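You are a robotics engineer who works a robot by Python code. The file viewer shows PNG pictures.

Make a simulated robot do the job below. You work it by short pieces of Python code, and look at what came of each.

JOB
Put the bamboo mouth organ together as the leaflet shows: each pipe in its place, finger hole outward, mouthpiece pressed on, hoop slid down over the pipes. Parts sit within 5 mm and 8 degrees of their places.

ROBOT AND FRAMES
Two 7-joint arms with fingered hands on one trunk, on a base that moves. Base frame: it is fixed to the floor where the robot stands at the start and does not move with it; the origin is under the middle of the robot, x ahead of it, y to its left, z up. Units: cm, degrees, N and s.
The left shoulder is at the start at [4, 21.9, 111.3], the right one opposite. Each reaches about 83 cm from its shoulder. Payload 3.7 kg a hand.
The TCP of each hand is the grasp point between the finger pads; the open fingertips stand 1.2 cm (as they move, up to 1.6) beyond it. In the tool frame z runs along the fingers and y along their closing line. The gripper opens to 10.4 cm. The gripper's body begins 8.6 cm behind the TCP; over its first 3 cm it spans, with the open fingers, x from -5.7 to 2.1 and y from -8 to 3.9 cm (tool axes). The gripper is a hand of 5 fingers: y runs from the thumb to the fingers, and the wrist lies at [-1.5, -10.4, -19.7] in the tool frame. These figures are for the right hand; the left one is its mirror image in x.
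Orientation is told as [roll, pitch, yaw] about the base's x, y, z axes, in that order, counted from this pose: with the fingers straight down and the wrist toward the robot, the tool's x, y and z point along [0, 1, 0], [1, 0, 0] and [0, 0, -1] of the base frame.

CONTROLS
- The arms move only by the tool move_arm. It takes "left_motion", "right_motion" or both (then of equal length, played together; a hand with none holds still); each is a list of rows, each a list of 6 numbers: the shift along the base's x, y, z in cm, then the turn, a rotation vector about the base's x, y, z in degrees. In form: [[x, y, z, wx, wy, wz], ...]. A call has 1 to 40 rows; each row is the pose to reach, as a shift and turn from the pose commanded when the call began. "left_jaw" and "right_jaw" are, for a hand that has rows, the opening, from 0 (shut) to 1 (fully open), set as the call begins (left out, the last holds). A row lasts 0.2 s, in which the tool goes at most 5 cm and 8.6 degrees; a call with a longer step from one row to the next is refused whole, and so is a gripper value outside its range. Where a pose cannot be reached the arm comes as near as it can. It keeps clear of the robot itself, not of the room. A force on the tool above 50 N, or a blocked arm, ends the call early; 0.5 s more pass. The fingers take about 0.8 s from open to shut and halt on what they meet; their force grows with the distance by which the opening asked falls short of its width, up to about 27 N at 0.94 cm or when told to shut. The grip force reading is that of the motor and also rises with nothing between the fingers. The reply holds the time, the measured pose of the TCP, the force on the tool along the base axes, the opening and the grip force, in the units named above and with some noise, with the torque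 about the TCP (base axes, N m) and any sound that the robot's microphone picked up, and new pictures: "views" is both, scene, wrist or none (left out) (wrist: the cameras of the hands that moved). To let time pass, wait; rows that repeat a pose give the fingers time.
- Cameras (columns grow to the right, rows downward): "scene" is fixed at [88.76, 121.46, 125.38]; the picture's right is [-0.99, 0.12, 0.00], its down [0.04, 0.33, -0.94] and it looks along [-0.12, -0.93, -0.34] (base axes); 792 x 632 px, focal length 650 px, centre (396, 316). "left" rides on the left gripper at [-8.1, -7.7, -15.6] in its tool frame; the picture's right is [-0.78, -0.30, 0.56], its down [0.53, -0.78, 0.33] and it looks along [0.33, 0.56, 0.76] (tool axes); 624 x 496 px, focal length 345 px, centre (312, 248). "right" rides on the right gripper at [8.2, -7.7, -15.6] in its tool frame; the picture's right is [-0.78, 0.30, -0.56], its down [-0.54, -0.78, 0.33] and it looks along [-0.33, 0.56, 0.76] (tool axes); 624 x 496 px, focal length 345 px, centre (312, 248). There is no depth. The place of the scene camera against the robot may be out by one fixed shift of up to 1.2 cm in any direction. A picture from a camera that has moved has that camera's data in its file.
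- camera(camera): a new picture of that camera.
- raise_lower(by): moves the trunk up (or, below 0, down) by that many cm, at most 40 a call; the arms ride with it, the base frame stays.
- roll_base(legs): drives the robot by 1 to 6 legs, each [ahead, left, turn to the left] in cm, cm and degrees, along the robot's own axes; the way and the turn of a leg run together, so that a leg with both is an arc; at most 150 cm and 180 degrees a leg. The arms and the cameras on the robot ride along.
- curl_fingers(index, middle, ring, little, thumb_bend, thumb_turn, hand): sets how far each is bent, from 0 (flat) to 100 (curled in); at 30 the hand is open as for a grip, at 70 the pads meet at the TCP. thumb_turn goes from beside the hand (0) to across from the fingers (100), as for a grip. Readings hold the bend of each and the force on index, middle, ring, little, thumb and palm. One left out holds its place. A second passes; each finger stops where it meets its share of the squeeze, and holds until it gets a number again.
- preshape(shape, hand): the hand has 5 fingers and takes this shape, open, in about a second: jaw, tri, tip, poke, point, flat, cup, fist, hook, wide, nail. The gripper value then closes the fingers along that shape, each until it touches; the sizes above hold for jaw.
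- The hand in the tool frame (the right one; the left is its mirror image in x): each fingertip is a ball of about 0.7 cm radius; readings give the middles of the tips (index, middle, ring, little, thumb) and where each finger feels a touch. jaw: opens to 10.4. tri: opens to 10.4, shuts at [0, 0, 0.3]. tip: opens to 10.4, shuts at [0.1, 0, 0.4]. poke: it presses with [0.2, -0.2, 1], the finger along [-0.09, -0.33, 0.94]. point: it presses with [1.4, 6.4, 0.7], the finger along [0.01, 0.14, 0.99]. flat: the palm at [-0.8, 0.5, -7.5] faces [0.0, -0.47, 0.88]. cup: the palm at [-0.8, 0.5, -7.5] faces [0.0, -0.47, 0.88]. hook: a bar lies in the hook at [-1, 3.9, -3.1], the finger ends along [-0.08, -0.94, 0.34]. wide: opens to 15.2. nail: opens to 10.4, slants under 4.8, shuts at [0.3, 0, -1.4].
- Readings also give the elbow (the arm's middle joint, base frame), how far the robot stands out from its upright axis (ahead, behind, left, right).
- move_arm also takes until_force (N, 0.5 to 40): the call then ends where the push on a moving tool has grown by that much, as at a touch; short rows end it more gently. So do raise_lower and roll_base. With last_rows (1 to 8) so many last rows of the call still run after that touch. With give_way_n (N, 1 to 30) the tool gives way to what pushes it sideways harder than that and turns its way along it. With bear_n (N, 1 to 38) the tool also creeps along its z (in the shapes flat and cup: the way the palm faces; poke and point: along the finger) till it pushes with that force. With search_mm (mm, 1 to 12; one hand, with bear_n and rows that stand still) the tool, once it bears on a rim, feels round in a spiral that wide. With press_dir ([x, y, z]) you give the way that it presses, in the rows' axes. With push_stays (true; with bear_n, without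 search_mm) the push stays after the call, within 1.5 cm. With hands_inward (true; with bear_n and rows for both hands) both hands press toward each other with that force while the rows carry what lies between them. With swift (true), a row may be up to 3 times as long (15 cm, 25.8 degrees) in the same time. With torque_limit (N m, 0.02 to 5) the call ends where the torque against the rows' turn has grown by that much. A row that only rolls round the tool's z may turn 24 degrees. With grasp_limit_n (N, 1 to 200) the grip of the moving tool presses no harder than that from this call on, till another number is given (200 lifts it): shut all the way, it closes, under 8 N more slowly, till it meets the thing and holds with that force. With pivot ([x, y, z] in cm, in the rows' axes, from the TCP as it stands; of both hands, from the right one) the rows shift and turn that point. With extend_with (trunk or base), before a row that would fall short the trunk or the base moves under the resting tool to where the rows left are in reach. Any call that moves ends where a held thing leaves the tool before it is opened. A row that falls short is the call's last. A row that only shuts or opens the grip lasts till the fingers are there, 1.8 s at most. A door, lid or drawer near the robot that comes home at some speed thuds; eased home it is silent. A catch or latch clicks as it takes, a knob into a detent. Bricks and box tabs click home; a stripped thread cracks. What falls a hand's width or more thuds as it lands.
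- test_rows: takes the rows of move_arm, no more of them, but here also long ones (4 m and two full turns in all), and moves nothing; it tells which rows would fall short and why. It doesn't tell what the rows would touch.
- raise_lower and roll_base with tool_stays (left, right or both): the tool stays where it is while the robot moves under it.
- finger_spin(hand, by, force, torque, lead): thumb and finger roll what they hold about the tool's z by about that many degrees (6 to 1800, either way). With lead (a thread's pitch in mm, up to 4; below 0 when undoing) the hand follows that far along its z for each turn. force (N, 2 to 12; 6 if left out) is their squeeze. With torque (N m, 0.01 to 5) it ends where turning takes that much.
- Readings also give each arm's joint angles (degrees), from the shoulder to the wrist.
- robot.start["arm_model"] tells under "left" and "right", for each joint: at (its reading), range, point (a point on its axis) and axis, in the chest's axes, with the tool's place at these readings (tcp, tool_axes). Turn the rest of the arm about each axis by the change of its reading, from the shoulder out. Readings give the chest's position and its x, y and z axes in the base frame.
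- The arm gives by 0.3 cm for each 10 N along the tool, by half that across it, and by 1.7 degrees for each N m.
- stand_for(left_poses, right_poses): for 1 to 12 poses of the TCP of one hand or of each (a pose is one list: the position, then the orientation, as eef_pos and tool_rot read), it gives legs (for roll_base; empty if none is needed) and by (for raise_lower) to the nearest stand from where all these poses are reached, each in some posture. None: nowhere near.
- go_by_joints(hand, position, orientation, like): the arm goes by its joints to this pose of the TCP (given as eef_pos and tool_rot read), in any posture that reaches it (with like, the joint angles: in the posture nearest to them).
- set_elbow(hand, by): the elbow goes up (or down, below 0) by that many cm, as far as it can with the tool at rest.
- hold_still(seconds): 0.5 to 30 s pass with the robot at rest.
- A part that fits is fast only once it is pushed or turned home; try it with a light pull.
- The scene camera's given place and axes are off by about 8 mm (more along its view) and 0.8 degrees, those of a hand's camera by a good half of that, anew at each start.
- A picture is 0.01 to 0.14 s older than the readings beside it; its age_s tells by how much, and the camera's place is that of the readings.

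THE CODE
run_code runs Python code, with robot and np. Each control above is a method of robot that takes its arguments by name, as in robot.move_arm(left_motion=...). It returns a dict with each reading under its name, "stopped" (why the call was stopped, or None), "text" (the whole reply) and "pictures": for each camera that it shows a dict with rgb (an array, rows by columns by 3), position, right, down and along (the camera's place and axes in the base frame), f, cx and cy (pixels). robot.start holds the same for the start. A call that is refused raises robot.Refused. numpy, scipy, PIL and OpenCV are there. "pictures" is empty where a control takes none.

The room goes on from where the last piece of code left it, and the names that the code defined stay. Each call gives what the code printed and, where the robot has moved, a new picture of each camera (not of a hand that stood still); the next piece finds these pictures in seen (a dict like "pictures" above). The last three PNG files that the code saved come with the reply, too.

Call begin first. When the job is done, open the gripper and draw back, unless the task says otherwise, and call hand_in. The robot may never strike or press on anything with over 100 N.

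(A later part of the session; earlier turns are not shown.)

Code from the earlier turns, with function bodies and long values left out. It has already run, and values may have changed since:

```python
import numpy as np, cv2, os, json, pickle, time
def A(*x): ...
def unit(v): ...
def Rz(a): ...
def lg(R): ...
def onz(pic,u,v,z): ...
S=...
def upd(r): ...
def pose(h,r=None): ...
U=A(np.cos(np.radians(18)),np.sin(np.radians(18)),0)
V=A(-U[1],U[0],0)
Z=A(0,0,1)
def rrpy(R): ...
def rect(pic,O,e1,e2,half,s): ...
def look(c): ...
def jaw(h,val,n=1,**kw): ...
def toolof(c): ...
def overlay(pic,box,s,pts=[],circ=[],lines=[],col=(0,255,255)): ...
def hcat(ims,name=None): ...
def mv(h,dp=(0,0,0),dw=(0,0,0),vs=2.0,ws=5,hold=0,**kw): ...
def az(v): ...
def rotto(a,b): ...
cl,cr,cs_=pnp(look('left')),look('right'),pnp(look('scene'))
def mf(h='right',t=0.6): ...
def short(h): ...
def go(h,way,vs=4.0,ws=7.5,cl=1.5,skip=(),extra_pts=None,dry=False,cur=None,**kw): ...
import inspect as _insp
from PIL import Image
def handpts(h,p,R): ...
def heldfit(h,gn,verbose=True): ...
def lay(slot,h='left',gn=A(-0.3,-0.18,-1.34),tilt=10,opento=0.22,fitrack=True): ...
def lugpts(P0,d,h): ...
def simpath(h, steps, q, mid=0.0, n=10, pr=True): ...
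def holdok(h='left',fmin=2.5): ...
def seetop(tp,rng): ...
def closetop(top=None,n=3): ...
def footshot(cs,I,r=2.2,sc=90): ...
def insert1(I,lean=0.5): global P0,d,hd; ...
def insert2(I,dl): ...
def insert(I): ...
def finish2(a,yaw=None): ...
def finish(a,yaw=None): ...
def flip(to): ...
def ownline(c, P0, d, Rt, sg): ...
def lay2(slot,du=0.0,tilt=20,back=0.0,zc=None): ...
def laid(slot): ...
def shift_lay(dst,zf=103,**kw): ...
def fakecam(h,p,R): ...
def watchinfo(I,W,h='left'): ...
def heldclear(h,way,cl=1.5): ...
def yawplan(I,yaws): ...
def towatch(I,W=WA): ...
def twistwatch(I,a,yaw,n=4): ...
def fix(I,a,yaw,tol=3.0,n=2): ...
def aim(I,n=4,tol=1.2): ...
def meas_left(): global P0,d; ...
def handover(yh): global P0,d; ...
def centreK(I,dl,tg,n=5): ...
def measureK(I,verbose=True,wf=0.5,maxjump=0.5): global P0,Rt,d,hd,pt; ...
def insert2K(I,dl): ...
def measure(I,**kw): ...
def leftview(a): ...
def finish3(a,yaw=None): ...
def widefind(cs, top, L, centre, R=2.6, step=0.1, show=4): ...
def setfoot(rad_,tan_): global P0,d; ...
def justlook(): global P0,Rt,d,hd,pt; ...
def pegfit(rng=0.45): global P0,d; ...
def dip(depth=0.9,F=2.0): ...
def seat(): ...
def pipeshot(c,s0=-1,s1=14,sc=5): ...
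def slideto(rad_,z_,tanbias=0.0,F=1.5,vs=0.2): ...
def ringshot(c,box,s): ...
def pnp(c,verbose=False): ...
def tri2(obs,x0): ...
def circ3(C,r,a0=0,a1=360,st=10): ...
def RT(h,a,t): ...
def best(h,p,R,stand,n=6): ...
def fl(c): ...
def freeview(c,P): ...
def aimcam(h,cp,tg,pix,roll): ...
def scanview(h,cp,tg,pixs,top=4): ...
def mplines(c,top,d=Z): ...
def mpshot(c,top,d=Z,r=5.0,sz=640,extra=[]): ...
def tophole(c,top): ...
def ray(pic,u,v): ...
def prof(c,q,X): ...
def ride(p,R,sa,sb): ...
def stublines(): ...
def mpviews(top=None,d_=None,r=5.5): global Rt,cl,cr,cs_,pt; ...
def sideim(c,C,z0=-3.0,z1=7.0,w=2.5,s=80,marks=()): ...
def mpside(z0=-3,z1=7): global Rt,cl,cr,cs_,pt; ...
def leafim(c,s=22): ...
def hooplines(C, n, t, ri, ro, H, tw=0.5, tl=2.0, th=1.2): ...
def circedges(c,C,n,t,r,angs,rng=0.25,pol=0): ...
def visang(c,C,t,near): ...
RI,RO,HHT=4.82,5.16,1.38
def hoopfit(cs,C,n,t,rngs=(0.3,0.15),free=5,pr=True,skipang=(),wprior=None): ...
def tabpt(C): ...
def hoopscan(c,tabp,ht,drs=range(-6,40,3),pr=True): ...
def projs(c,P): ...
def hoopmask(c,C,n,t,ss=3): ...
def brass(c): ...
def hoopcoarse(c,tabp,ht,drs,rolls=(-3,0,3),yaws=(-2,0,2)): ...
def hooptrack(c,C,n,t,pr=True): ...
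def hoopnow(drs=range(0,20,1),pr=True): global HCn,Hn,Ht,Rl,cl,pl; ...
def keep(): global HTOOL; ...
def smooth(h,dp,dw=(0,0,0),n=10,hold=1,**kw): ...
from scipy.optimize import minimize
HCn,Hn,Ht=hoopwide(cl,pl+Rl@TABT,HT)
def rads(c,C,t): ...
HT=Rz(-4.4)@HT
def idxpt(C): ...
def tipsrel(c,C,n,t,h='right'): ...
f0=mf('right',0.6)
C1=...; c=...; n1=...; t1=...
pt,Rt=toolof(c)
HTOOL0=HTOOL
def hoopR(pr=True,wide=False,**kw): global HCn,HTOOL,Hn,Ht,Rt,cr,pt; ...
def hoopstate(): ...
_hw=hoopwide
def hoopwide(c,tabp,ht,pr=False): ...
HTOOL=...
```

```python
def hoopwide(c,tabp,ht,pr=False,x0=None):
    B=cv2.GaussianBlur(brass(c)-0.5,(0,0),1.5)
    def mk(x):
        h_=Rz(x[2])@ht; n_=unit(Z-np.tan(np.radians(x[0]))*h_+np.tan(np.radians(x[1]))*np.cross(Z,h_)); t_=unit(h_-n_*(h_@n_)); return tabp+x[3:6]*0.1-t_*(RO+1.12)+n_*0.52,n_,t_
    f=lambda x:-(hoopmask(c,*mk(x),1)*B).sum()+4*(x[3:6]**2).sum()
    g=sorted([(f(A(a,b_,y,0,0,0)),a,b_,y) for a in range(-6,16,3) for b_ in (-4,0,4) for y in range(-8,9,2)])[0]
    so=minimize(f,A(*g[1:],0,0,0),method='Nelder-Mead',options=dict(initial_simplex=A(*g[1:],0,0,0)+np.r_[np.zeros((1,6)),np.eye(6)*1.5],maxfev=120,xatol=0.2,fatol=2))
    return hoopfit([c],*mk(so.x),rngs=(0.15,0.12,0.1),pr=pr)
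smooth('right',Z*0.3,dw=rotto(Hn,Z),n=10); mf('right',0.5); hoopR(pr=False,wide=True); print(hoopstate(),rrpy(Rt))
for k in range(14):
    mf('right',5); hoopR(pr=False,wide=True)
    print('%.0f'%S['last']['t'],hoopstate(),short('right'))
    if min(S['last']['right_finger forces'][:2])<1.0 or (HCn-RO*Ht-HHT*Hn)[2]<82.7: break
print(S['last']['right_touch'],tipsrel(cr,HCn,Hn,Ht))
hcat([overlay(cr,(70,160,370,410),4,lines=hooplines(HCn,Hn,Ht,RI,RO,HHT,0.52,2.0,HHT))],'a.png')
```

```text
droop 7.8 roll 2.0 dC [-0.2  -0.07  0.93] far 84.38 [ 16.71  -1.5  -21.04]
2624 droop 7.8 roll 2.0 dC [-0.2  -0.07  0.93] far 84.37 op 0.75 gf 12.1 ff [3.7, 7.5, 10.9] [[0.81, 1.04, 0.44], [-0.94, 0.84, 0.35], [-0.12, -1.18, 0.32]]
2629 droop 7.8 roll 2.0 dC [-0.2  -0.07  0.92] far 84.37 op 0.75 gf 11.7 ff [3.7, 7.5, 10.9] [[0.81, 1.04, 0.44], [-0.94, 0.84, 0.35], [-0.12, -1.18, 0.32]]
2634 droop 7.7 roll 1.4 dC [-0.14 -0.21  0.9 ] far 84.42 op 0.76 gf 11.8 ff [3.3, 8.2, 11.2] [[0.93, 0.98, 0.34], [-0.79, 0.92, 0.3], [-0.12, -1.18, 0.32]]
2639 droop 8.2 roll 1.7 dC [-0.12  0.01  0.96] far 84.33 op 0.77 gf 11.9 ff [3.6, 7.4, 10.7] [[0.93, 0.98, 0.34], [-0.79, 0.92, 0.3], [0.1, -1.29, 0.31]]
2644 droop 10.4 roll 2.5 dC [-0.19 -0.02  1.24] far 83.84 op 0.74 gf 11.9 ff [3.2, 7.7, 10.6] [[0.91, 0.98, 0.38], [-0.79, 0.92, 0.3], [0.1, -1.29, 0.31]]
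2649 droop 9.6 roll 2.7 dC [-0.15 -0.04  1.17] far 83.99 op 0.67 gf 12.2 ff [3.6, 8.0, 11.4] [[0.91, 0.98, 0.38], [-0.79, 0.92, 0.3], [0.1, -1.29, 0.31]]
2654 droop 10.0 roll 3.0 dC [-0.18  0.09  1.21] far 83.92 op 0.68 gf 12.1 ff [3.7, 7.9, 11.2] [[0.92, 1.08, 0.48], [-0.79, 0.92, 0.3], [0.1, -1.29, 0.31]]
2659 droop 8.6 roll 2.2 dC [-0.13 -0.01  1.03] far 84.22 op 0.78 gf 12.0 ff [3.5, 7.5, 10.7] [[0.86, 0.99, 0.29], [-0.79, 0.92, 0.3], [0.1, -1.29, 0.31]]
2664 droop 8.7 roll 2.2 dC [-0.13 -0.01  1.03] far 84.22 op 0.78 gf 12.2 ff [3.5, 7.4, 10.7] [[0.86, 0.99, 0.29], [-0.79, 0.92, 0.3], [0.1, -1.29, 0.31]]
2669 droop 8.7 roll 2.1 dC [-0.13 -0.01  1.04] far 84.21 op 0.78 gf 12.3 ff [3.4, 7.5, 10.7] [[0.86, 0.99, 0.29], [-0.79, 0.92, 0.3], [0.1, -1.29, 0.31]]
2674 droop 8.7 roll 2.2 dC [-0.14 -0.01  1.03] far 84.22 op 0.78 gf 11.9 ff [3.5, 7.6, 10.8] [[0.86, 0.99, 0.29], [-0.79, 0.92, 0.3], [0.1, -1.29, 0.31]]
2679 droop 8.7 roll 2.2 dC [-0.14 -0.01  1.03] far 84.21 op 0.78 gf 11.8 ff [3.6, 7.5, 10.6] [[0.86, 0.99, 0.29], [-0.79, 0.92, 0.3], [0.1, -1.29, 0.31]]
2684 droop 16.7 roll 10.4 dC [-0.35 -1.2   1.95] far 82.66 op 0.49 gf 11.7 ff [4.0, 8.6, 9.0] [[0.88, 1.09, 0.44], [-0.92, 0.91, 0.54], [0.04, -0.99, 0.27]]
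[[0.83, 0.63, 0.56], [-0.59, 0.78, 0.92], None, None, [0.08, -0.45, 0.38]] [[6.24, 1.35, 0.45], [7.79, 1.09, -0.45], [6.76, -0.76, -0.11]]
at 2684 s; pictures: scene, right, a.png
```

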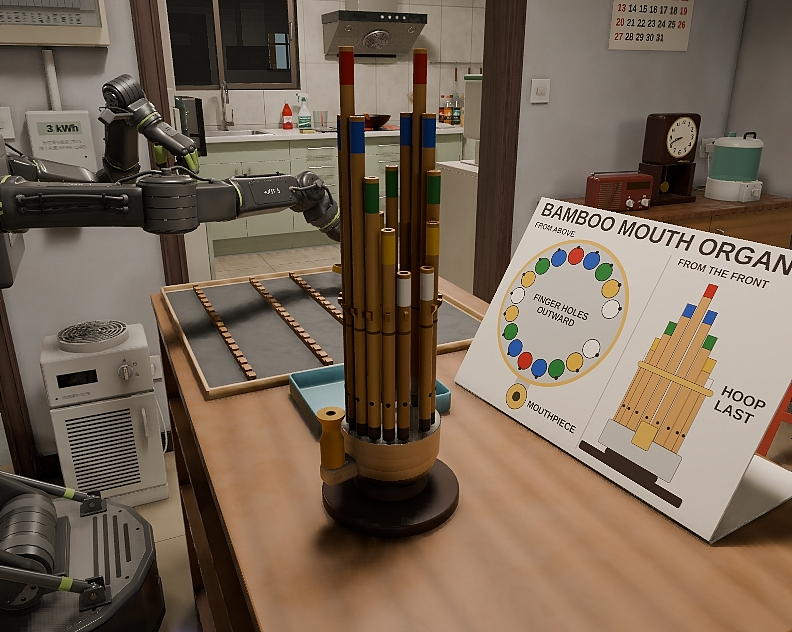

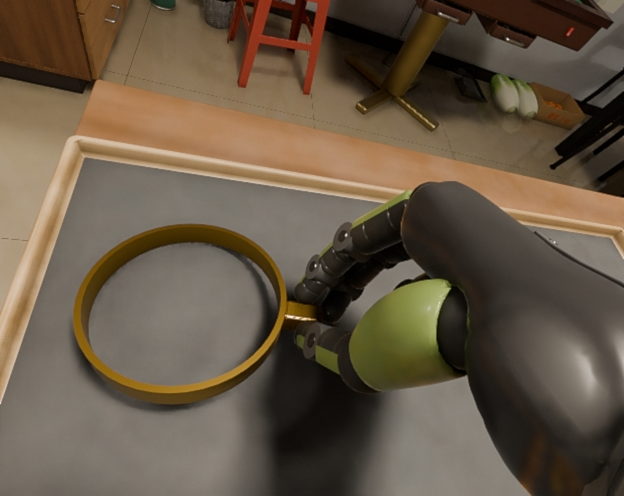

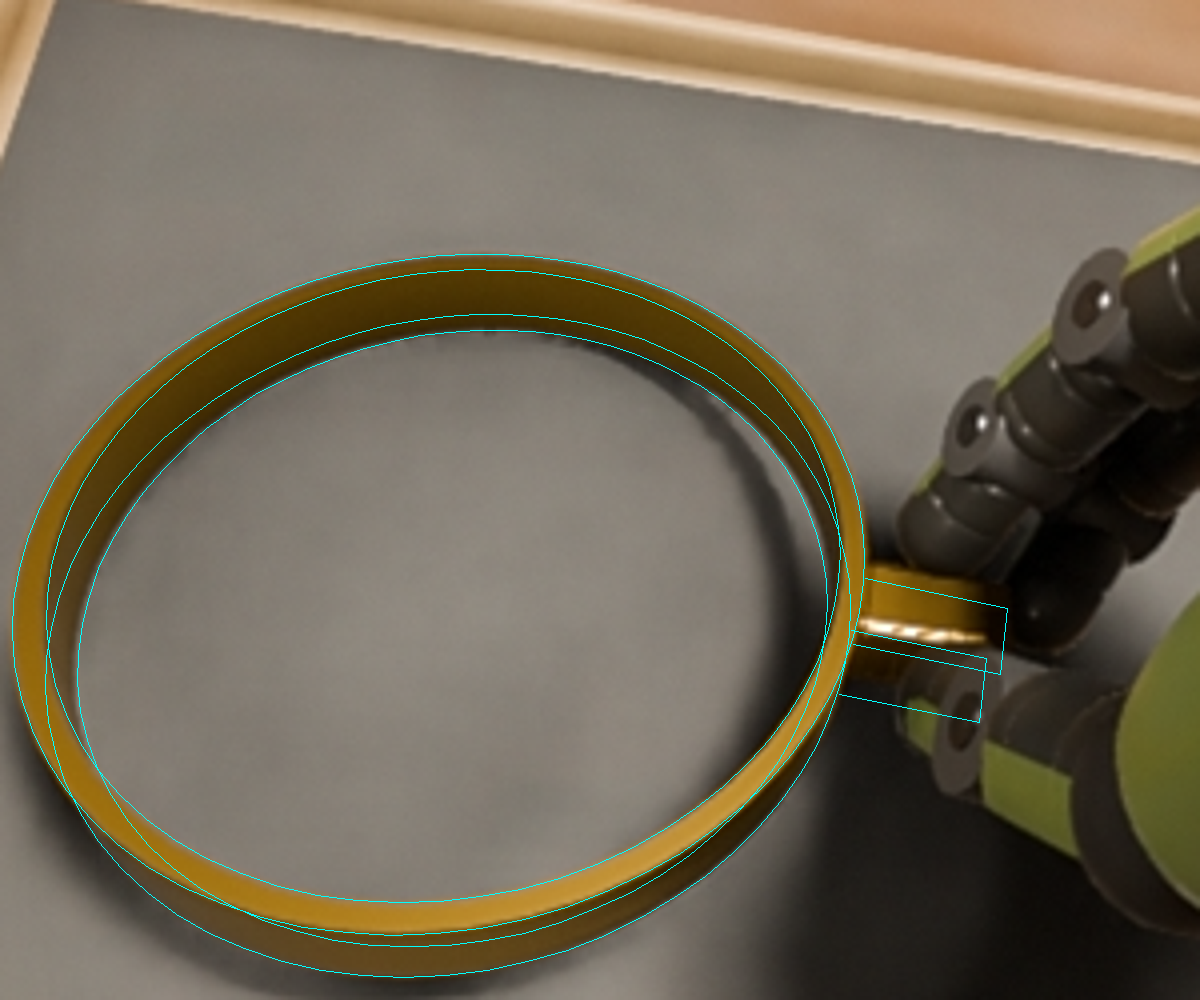

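```python
print('tab bottom z',(HCn+Ht*6.5-HHT*Hn)[2],'middle tip z',(pt+Rt@A(S['last']['right_fingertips'][1]))[2])
r=smooth('right',-Z*1.9,dw=lg(RT('right',az(-HT),8)@Rt.T),n=14,until_force=1.5); print(mf('right',0.6)-f0,short('right'))
jaw('right',0,n=3,grasp_limit_n=4); jaw('right',0.25,n=4); print(short('right'))
mv('right',Z*4,vs=0.6); mf('right',0.6)
c=look('right'); Image.fromarray(c['rgb']).resize((1248,992),Image.LANCZOS).save('a.png')
```

```text
tab bottom z 84.30860543341603 middle tip z 85.21981581288141
[-0.39  0.1  -0.22] op 0.36 gf 10.3 ff [6.6, 1.9, 6.5] [[0.88, 1.09, 0.44], [-0.9, 0.39, 0.22], [-0.12, -0.97, 0.23]]
op 2.73 gf 0.1 ff [0.0, 0.0, 0.0] [[0.88, 2.01, 0.39], [-0.87, 1.96, 0.37], [0.01, -2.08, 0.24]]
at 2694 s; pictures: scene, right, a.png
```

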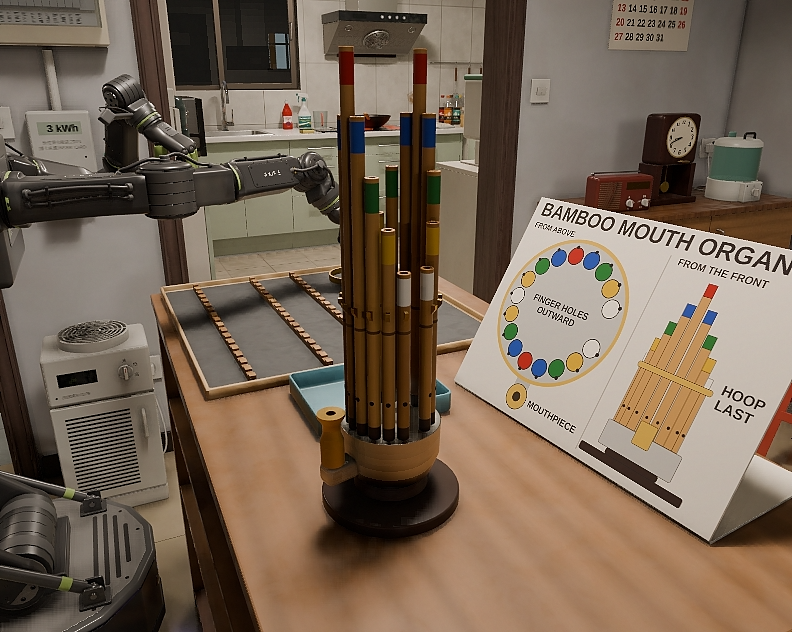

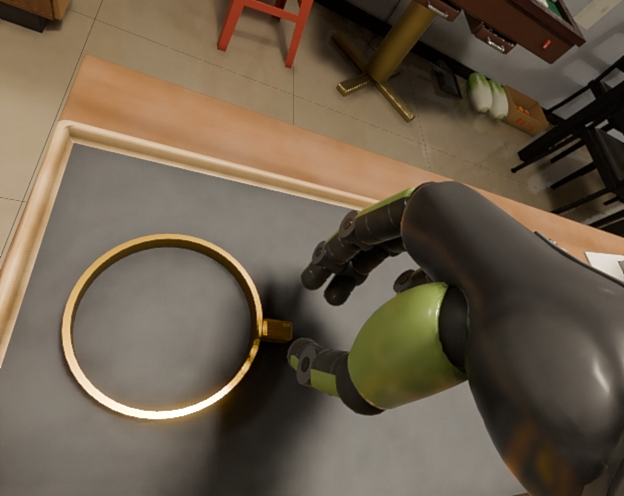

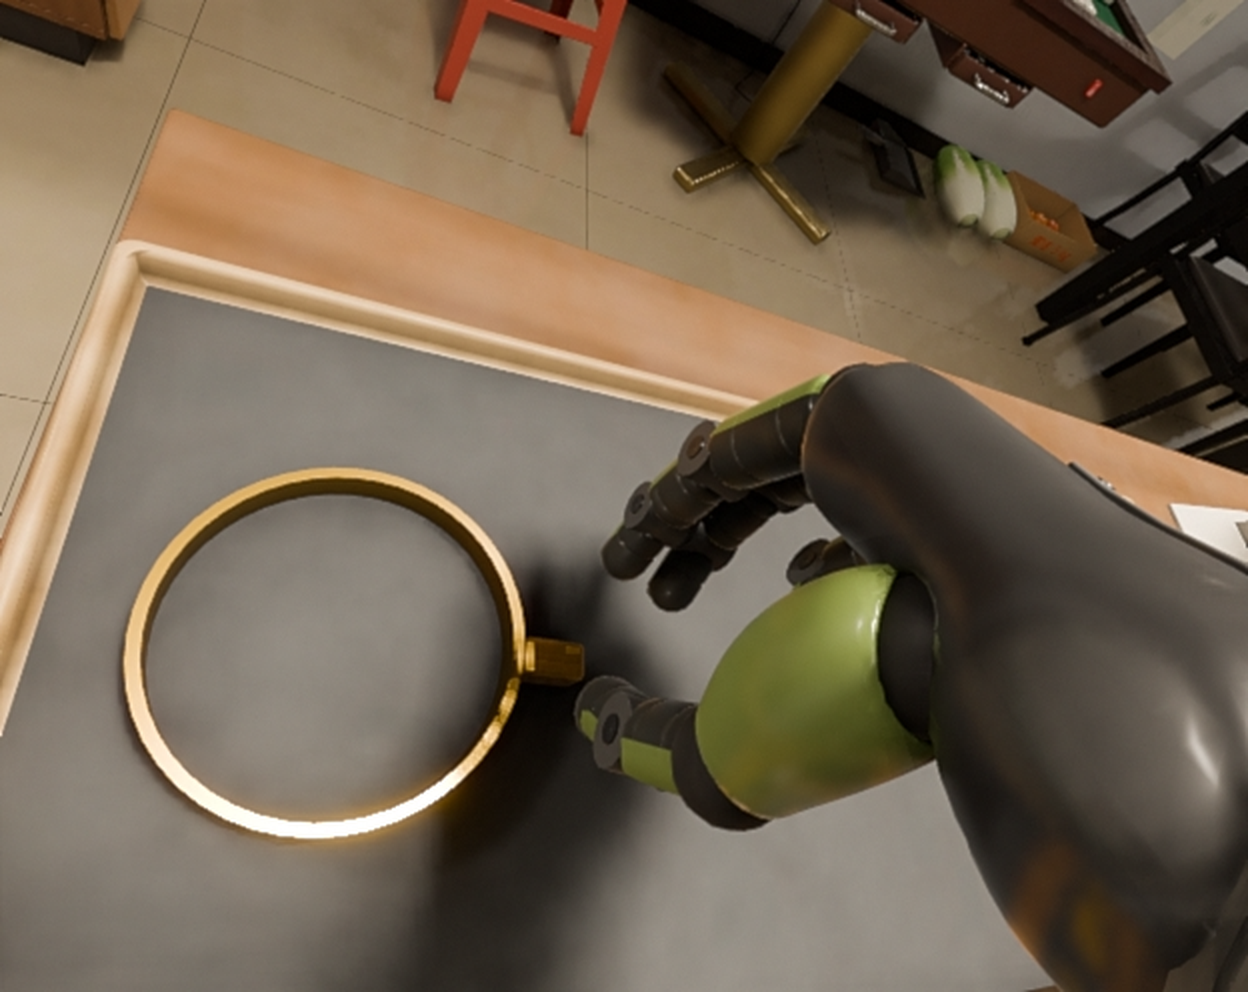

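```python
def hoopflat(c,Cg,tg):
    B=cv2.GaussianBlur(brass(c)-0.5,(0,0),1.5)
    f=lambda x:-(hoopmask(c,Cg+x[0]*U+x[1]*V,Z,tg,1)*B).sum()
    g=sorted([(f((a,b)),a,b) for a in np.arange(-0.6,0.61,0.2) for b in np.arange(-0.6,0.61,0.2)])[0]
    C_,n_,t_=hoopfit([c],Cg+g[1]*U+g[2]*V,Z,tg,rngs=(0.2,0.12,0.1),free=2,pr=False)
    return hoopfit([c],C_,Z,tg,rngs=(0.12,0.1),free=3)[0]
Cg=onz(c,163,327,83.9); tp=onz(c,279,329,83.9); HT=unit((tp-Cg)*A(1,1,0)); HC=hoopflat(c,Cg,HT); HT=unit((onz(c,279,329,HC[2])-HC)*A(1,1,0)); print(az(HT))
r=upd(robot.preshape(shape='jaw',hand='right')); jaw('right',0.22,n=4,grasp_limit_n=12); print(S['last']['right_fingertips'])
Rh=RT('right',az(-HT),0); GI=A(0.62,0,0.42)
go('right',[(HC+HT*5.7-Rh@GI+Z*1.5,Rh)],vs=1,ws=2,cl=-1.5); mf('right',0.6)
c=look('right'); HC=hoopflat(c,HC,HT); print(tipsrel(c,HC,Z,HT))
Image.fromarray(rect(c,HC+HT*6.2,HT,np.cross(Z,HT),2.5,120)).save('a.png')
hcat([overlay(c,(70,140,370,410),4,lines=hooplines(HC,Z,HT,RI,RO,HHT,0.52,2.0,HHT))],'b.png')
```

```text
hoop [ 72.81 -43.34  83.81] tilt uv [0. 0.] inl 153/156
-92.45562911264045
[[0.57, 1.88, 0.28], [-1.19, 1.89, 0.38], [-2.72, 1.92, 0.01], [-4.15, 2.08, -1.2], [0.05, -1.9, 0.26]]
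hoop [ 72.81 -43.28  83.82] tilt uv [0. 0.] inl 137/150
[[5.54, 1.82, 1.54], [7.3, 1.83, 1.43], [6.06, -1.96, 1.55]]
at 2700 s; pictures: scene, right, a.png, b.png
```

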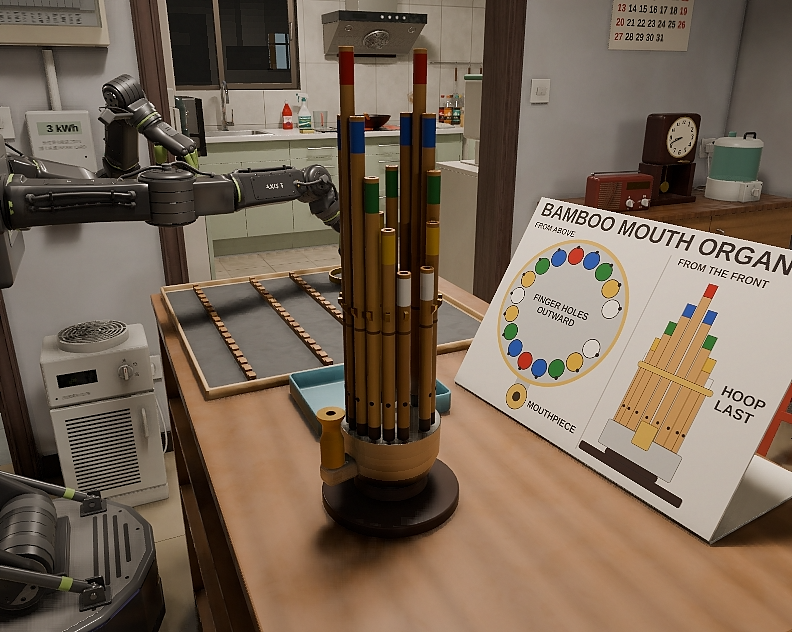

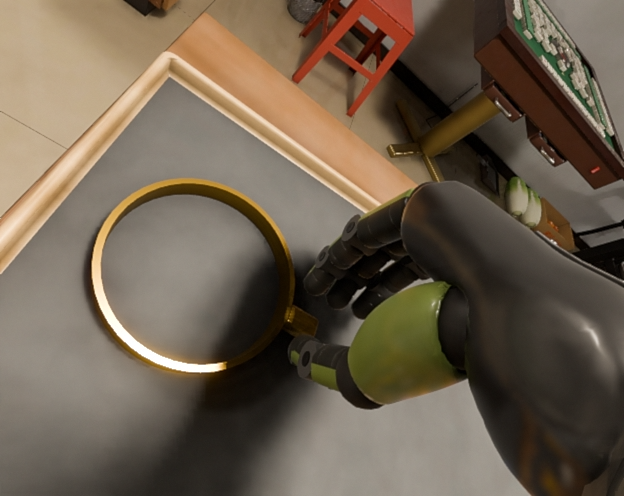

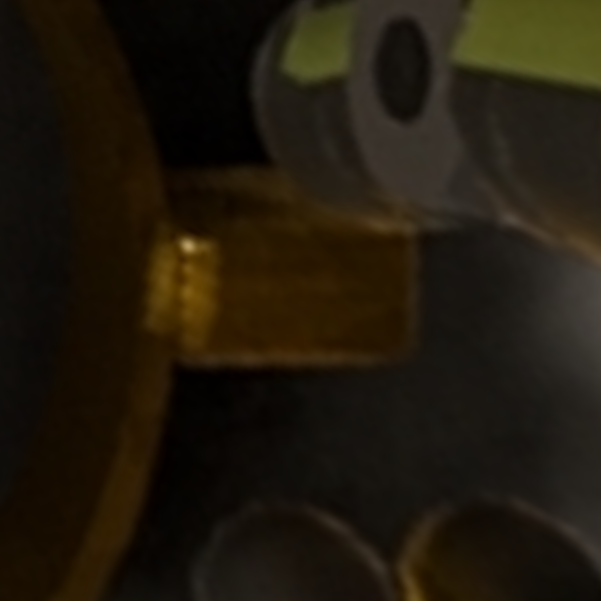

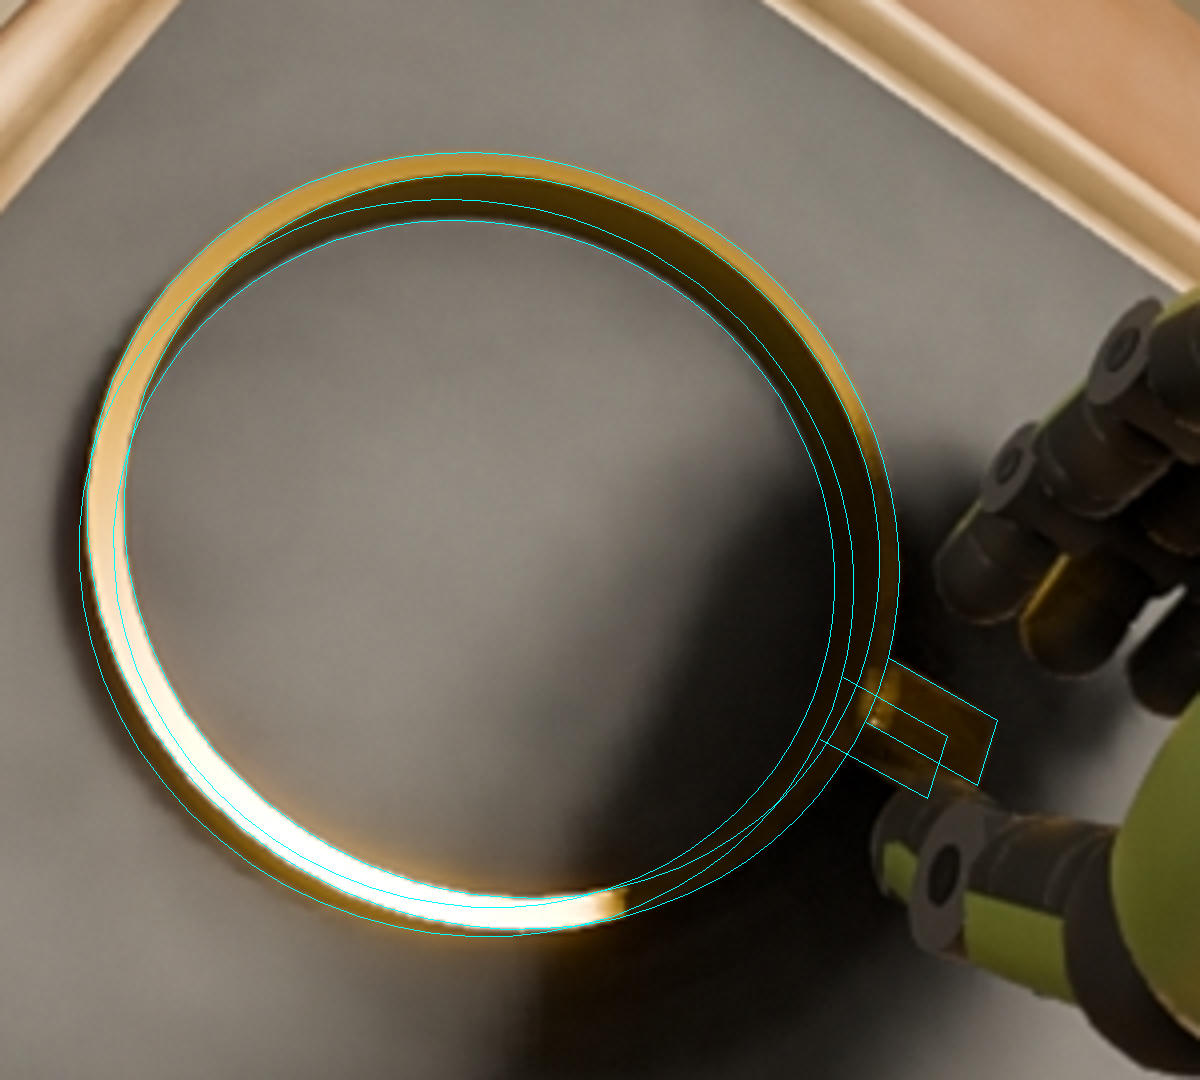

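```python
def tabgrab(g=14,ri=5.66):
    global HC,HTOOL,HTOOL0,f0,cr,pt,Rt,HCn,Hn,Ht
    f0=mf('right',0.6); c=look('right'); HC=hoopflat(c,HC,HT); tr=tipsrel(c,HC,Z,HT)
    mv('right',HT*(ri-tr[0][0])-np.cross(Z,HT)*(tr[0][1]+tr[2][1])/2-Z*(tr[1][2]-0.75),vs=0.4,hold=2); mf('right',0.5)
    c=look('right'); HC=hoopflat(c,HC,HT); tr=tipsrel(c,HC,Z,HT); print(tr)
    mv('right',HT*(ri-tr[0][0])-np.cross(Z,HT)*(tr[0][1]+tr[2][1])/2,hold=1)
    r=mv('right',-Z*(tr[1][2]+0.8),vs=0.12,until_force=1.3,hold=1); print(mf('right',0.6)-f0,short('right'))
    c=look('right'); HC=hoopflat(c,HC,HT); print(tipsrel(c,HC,Z,HT))
    jaw('right',0,n=4,grasp_limit_n=6); jaw('right',0,n=3,grasp_limit_n=g); F=mf('right',0.5)-f0; print(S['last']['right_finger forces'],F,S['last']['right_touch'])
    cr=look('right'); pt,Rt=toolof(cr); HCn,Hn,Ht=hoopwide(cr,HC+HT*(RO+1.12)-Z*0.52,HT,pr=True); print(tipsrel(cr,HCn,Hn,Ht))
    HTOOL=HTOOL0=(Rt.T@(HCn-pt),Rt.T@Hn,Rt.T@Ht)
tabgrab(14)
hcat([overlay(cr,(70,140,370,410),4,lines=hooplines(HCn,Hn,Ht,RI,RO,HHT,0.52,2.0,HHT))],'b.png')
```

```text
hoop [ 72.81 -43.28  83.81] tilt uv [0. 0.] inl 140/151
hoop [ 72.79 -43.29  83.85] tilt uv [0. 0.] inl 133/151
[[5.65, 1.97, 0.86], [7.41, 1.98, 0.75], [6.17, -1.81, 0.87]]
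STOPPED stopped in row 12 (right hand): the force on the tool changed by as much as was asked; the commanded pose now lies on the row's line, as far along as the tool got
[-0.45 -0.68  1.04] op 2.36 gf 0.1 ff [0.1, 0.6] [[0.57, 1.88, 0.28], [0.05, -1.9, 0.26]]
hoop [ 72.87 -43.34  83.84] tilt uv [0. 0.] inl 123/148
[[5.74, 1.84, -0.31], [7.5, 1.85, -0.42], [6.25, -1.94, -0.3]]
[8.2, 4.2, 0.1, 0.0, 12.3, 0.0] [0.17 0.23 0.66] [[0.58, 0.56, 0.46], [-0.83, 0.55, 0.37], None, None, [0.04, -0.73, 0.34]]
hoop [ 72.92 -43.36  83.81] tilt uv [ 0.4 -0.1] inl 125/149
[[5.77, 0.86, -0.42], [7.54, 0.85, -0.38], [6.35, -1.35, -0.26]]
at 2709 s; pictures: scene, right, b.png
```

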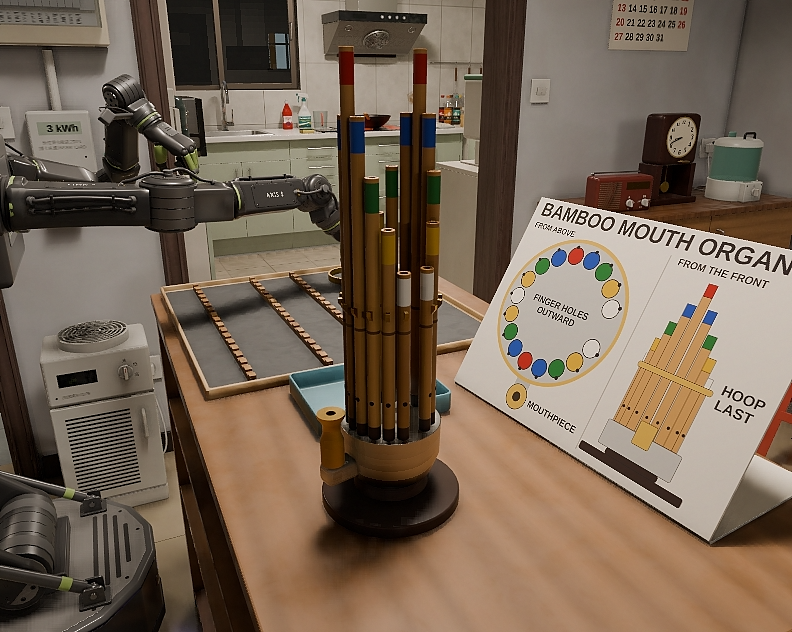

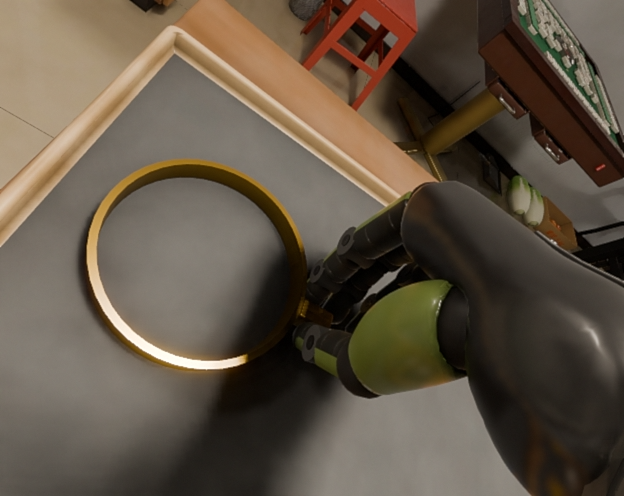

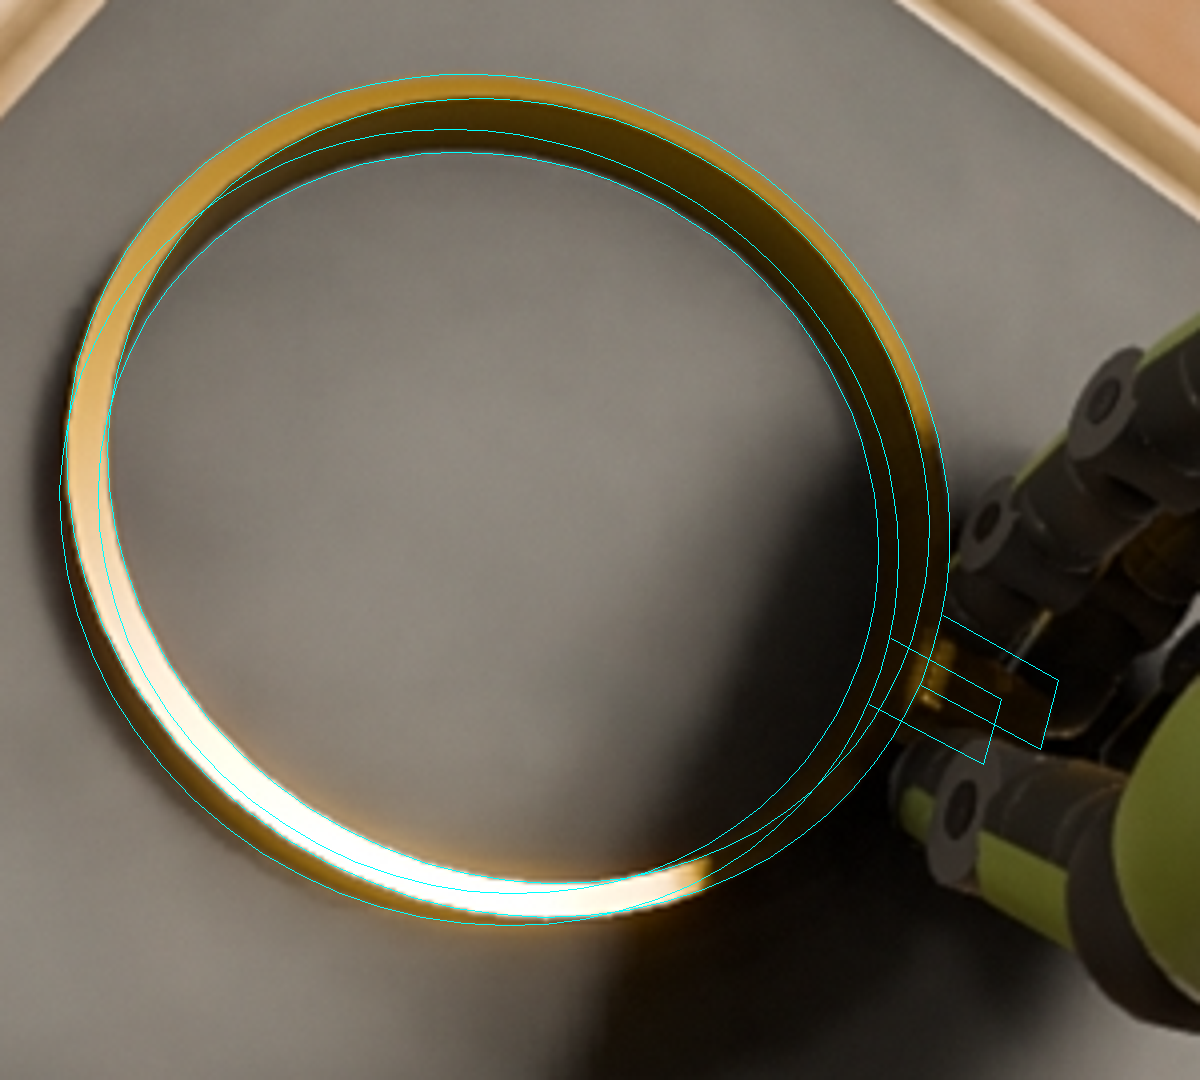

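```python
def holdtest(n,dt=5,zmin=82.65):
    for k in range(n):
        mf('right',dt); hoopR(pr=False,wide=True); r=S['last']; T_=r['right_fingertips']
        print('%.0f'%r['t'],hoopstate(),r['right_finger forces'][:2],r['right_finger forces'][4],T_[0],T_[1],T_[4])
        if min(r['right_finger forces'][:2])<0.8 or (HCn-RO*Ht-HHT*Hn)[2]<zmin: print('stop'); return False
    return True
smooth('right',Z*1.9,n=10); holdtest(1,0.5) and holdtest(14)
print(S['last']['right_touch'],tipsrel(cr,HCn,Hn,Ht))
hcat([overlay(cr,(70,140,370,410),4,lines=hooplines(HCn,Hn,Ht,RI,RO,HHT,0.52,2.0,HHT))],'b.png')
```

```text
2711 droop 3.5 roll 1.7 dC [0.01 0.09 0.4 ] far 83.60 [7.9, 4.8] 12.6 [0.63, 1.0, 0.42] [-1.14, 1.04, 0.37] [0.03, -1.21, 0.31]
2716 droop 3.4 roll 1.9 dC [0.   0.05 0.39] far 83.62 [7.8, 5.0] 12.8 [0.63, 1.0, 0.42] [-1.14, 1.04, 0.37] [-0.03, -1.14, 0.27]
2721 droop 3.7 roll 1.6 dC [-0.05 -0.03  0.41] far 83.57 [7.6, 5.2] 12.2 [0.41, 1.05, 0.37] [-1.14, 1.04, 0.37] [-0.03, -1.14, 0.27]
2726 droop 5.4 roll 0.6 dC [-0.02  0.09  0.59] far 83.25 [7.4, 5.1] 12.1 [0.56, 0.86, 0.41] [-1.08, 0.94, 0.47] [-0.03, -1.14, 0.27]
2731 droop 3.9 roll 0.8 dC [-0.07 -0.13  0.46] far 83.50 [7.3, 4.7] 11.7 [0.56, 0.86, 0.41] [-1.18, 0.9, 0.43] [-0.06, -1.21, 0.32]
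2736 droop 3.9 roll 1.7 dC [-0.05 -0.04  0.44] far 83.53 [7.8, 5.1] 12.5 [0.54, 0.96, 0.44] [-1.18, 0.9, 0.43] [0.04, -1.23, 0.27]
2741 droop 5.0 roll 1.3 dC [-0.05 -0.03  0.55] far 83.32 [7.8, 4.4] 12.1 [0.5, 0.85, 0.34] [-1.18, 0.9, 0.43] [0.04, -1.23, 0.27]
2746 droop 4.4 roll 0.9 dC [-0.05 -0.22  0.48] far 83.45 [8.7, 4.3] 12.9 [0.5, 0.85, 0.34] [-1.18, 0.9, 0.43] [-0.03, -1.16, 0.34]
2751 droop 4.4 roll 0.9 dC [-0.05 -0.22  0.48] far 83.45 [8.7, 4.2] 12.9 [0.5, 0.85, 0.34] [-1.18, 0.9, 0.43] [-0.03, -1.16, 0.34]
2756 droop 4.4 roll 0.9 dC [-0.05 -0.22  0.48] far 83.45 [8.6, 4.3] 12.9 [0.5, 0.85, 0.34] [-1.18, 0.9, 0.43] [-0.03, -1.16, 0.34]
2761 droop 5.0 roll 0.9 dC [-0.   -0.41  0.54] far 83.33 [7.7, 4.5] 12.3 [0.56, 0.92, 0.41] [-1.18, 0.9, 0.43] [-0.05, -1.16, 0.24]
2766 droop 5.3 roll 0.5 dC [ 0.04 -0.26  0.58] far 83.27 [7.7, 4.5] 12.0 [0.56, 0.92, 0.41] [-1.09, 0.94, 0.44] [-0.05, -1.16, 0.24]
2771 droop 5.3 roll 0.5 dC [ 0.04 -0.26  0.58] far 83.27 [7.5, 4.7] 12.1 [0.56, 0.92, 0.41] [-1.09, 0.94, 0.44] [-0.05, -1.16, 0.24]
2776 droop 3.7 roll 0.6 dC [ 0.05 -0.43  0.42] far 83.57 [8.5, 5.0] 13.2 [0.56, 0.92, 0.41] [-1.09, 0.94, 0.44] [-0.05, -1.16, 0.24]
2781 droop 4.8 roll 0.5 dC [ 0.08 -0.33  0.55] far 83.34 [7.7, 4.3] 12.1 [0.56, 0.92, 0.41] [-1.09, 0.94, 0.44] [-0.01, -1.3, 0.27]
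[[0.58, 0.38, 0.39], [-0.81, 0.52, 0.46], None, None, [0.02, -0.89, 0.35]] [[6.02, 0.26, -0.34], [7.64, -0.01, -0.52], [6.2, -2.03, -0.26]]
at 2781 s; pictures: scene, right, b.png
```

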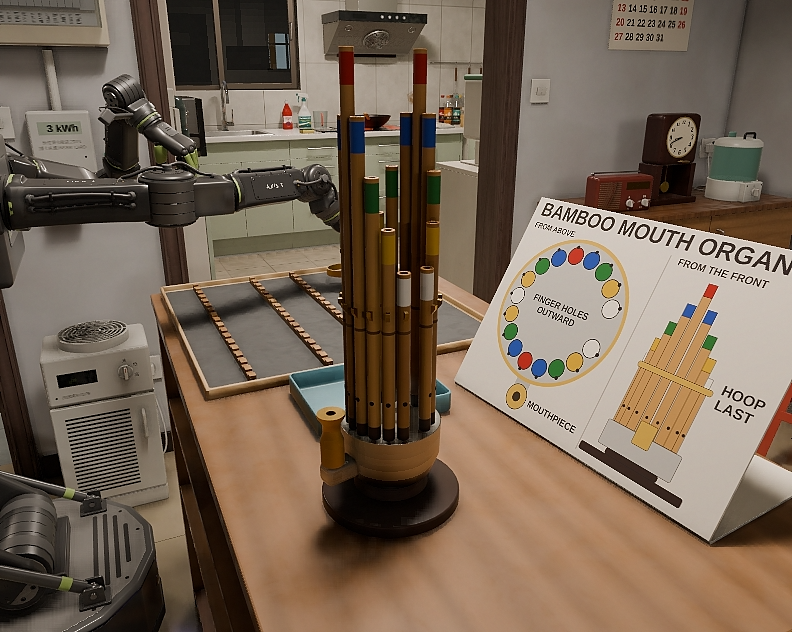

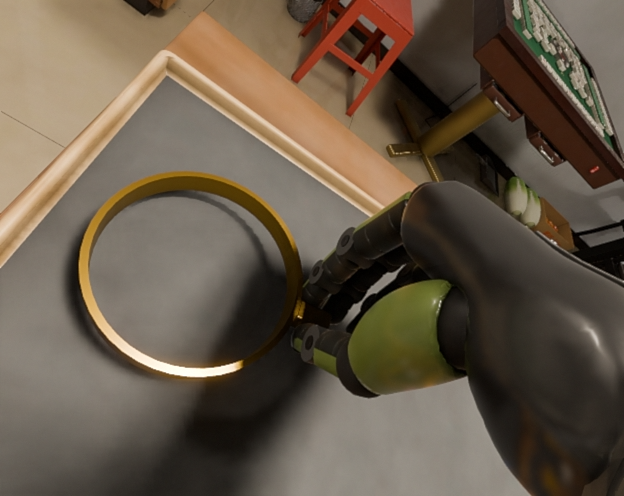

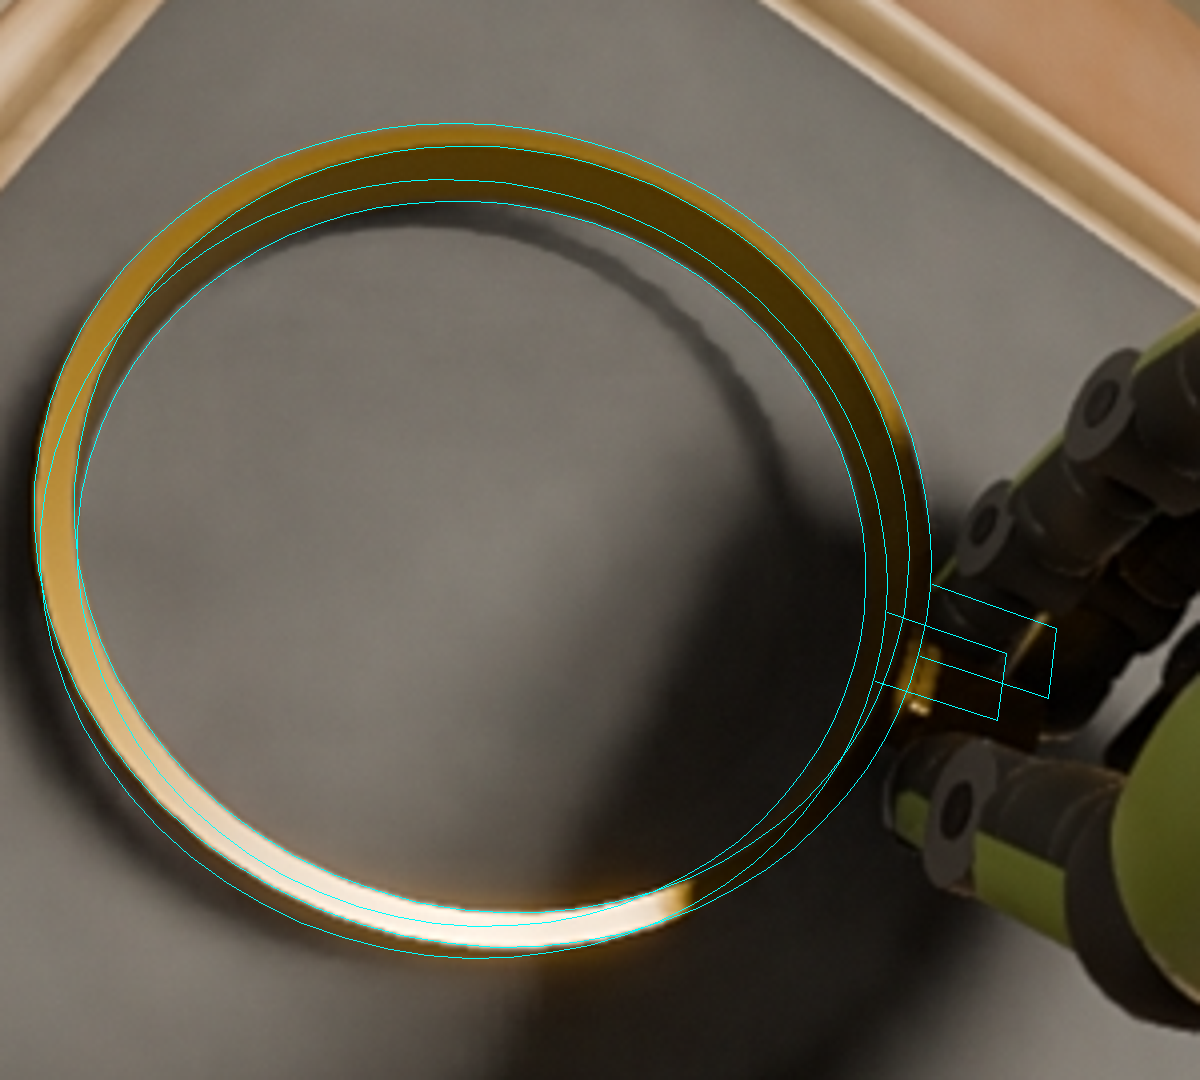

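```python
def fixt():
    global HTOOL
    v=A(0.0,-0.08,0.35)-HTOOL[0]; HTOOL=(HTOOL[0],HTOOL[1],unit(v-HTOOL[1]*(v@HTOOL[1])))
_hoopR=hoopR
def hoopR(pr=True,wide=False,**kw):
    global Ht
    if wide:
        globals().update(cr=look('right')); p_,R_=toolof(cr); globals().update(pt=p_,Rt=R_)
        C0,n0,t0=HTOOL0; C_,n_,t_=hoopwide(cr,p_+R_@(C0+t0*(RO+1.12)-n0*0.52),unit((R_@t0)*A(1,1,0)),pr=pr)
        globals().update(HCn=C_,Hn=n_,HTOOL=(R_.T@(C_-p_),R_.T@n_,R_.T@t_))
    else: _hoopR(pr=pr,**kw)
    fixt(); Ht=Rt@HTOOL[2]
def setdown(z=2.2):
    global HC,HT
    r=mv('right',-Z*z,vs=0.15,until_force=1.5,hold=1); jaw('right',0,n=3,grasp_limit_n=4); jaw('right',0.22,n=4); mv('right',Z*1.6,vs=0.4); mf('right',0.5)
    c=look('right'); p_,R_=toolof(c); HC=hoopflat(c,(p_+R_@HTOOL[0])*A(1,1,0)+Z*83.85,HT)
    im=rect(c,HC+HT*6.2,HT,np.cross(Z,HT),2.5,120); Image.fromarray((255*(im/255.)**0.6).astype(np.uint8)).save('a.png')
setdown()
```

```text
STOPPED stopped in row 15 (right hand): the force on the tool changed by as much as was asked; the commanded pose now lies on the row's line, as far along as the tool got
hoop [ 73.23 -43.54  83.84] tilt uv [0. 0.] inl 138/148
at 2790 s; pictures: scene, right, a.png
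```

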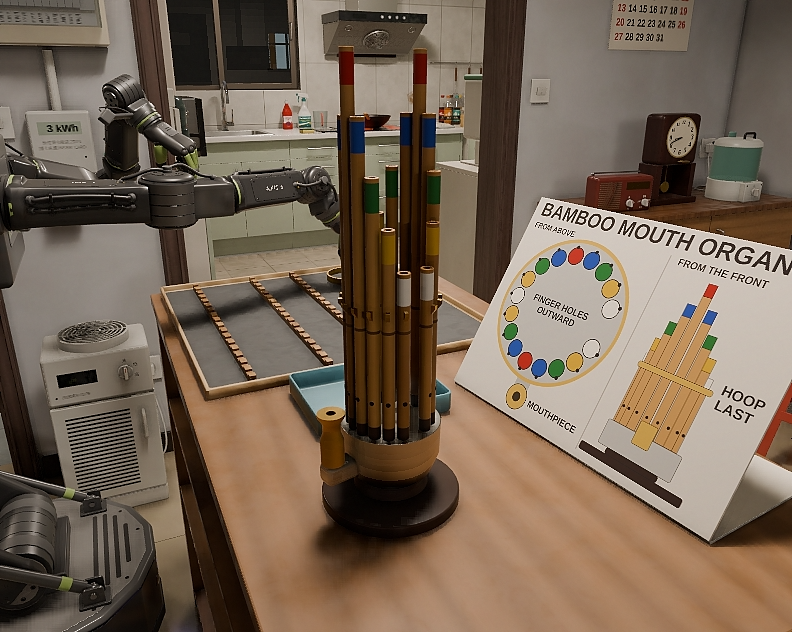

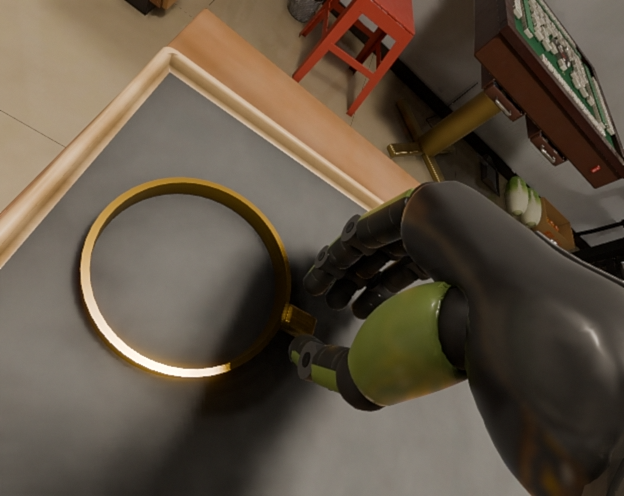

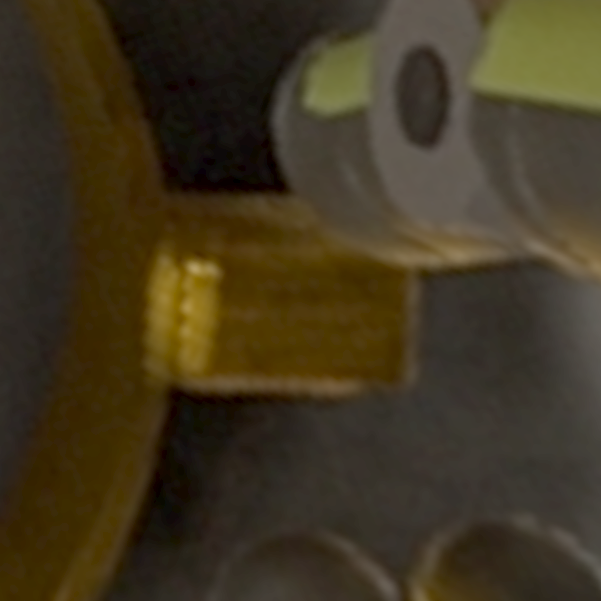

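```python
HT=Rz(1.7)@HT
_src=_insp.getsource(tabgrab).replace("def tabgrab(g=14,ri=5.66):","def tabgrab(closer,ri=5.6):").replace("jaw('right',0,n=4,grasp_limit_n=6); jaw('right',0,n=3,grasp_limit_n=g);","closer();")
exec(_src)
def closepos():
    jaw('right',0.14,n=3,grasp_limit_n=200); jaw('right',0.052,n=5)
mv('right',dw=lg(RT('right',az(-HT),0)@pose('right')[1].T),hold=1)
tabgrab(closepos); print(short('right'))
smooth('right',Z*1.9,n=10); holdtest(1,0.5) and holdtest(10,4)
```

```text
hoop [ 73.27 -43.53  83.79] tilt uv [0. 0.] inl 132/150
hoop [ 73.22 -43.63  83.85] tilt uv [0. 0.] inl 132/151
[[5.59, 1.98, 0.77], [7.3, 1.83, 0.79], [6.27, -1.87, 0.82]]
STOPPED stopped in row 13 (right hand): the force on the tool changed by as much as was asked; the commanded pose now lies on the row's line, as far along as the tool got
[-0.27  0.4   1.55] op 2.16 gf 0.1 ff [0.1, 1.4] [[0.65, 1.9, 0.37], [0.01, -1.89, 0.35]]
hoop [ 73.25 -43.45  83.88] tilt uv [0. 0.] inl 124/150
[[5.73, 1.92, -0.35], [7.47, 1.99, -0.41], [6.37, -1.88, -0.34]]
[5.8, 3.1, 0.0, 0.0, 8.0, 0.0] [-0.18  0.22  0.54] [[0.61, 0.88, 0.45], [-0.82, 0.95, 0.4], None, None, [0.13, -0.42, 0.27]]
hoop [ 73.55 -43.59  83.87] tilt uv [ 0.4 -0.1] inl 127/151
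[[5.78, 1.13, -0.4], [7.65, 1.07, -0.45], [6.36, -1.09, -0.19]]
op 1.11 gf 12.2 ff [5.8, 8.0] [[0.72, 1.24, 0.39], [-0.01, -0.94, 0.18]]
2803 droop 7.5 roll 4.1 dC [ 0.05 -0.32  0.78] far 82.86 [8.4, 4.0] 11.3 [0.66, 1.25, 0.42] [-1.11, 1.22, 0.34] [0.09, -0.74, 0.22]
2807 droop 9.2 roll 2.7 dC [-0.01 -0.87  1.03] far 82.47 [6.9, 2.9] 7.9 [0.68, 1.2, 0.4] [-1.13, 1.36, 0.35] [0.05, -0.96, 0.2]
stop
at 2807 s; pictures: scene, right
```

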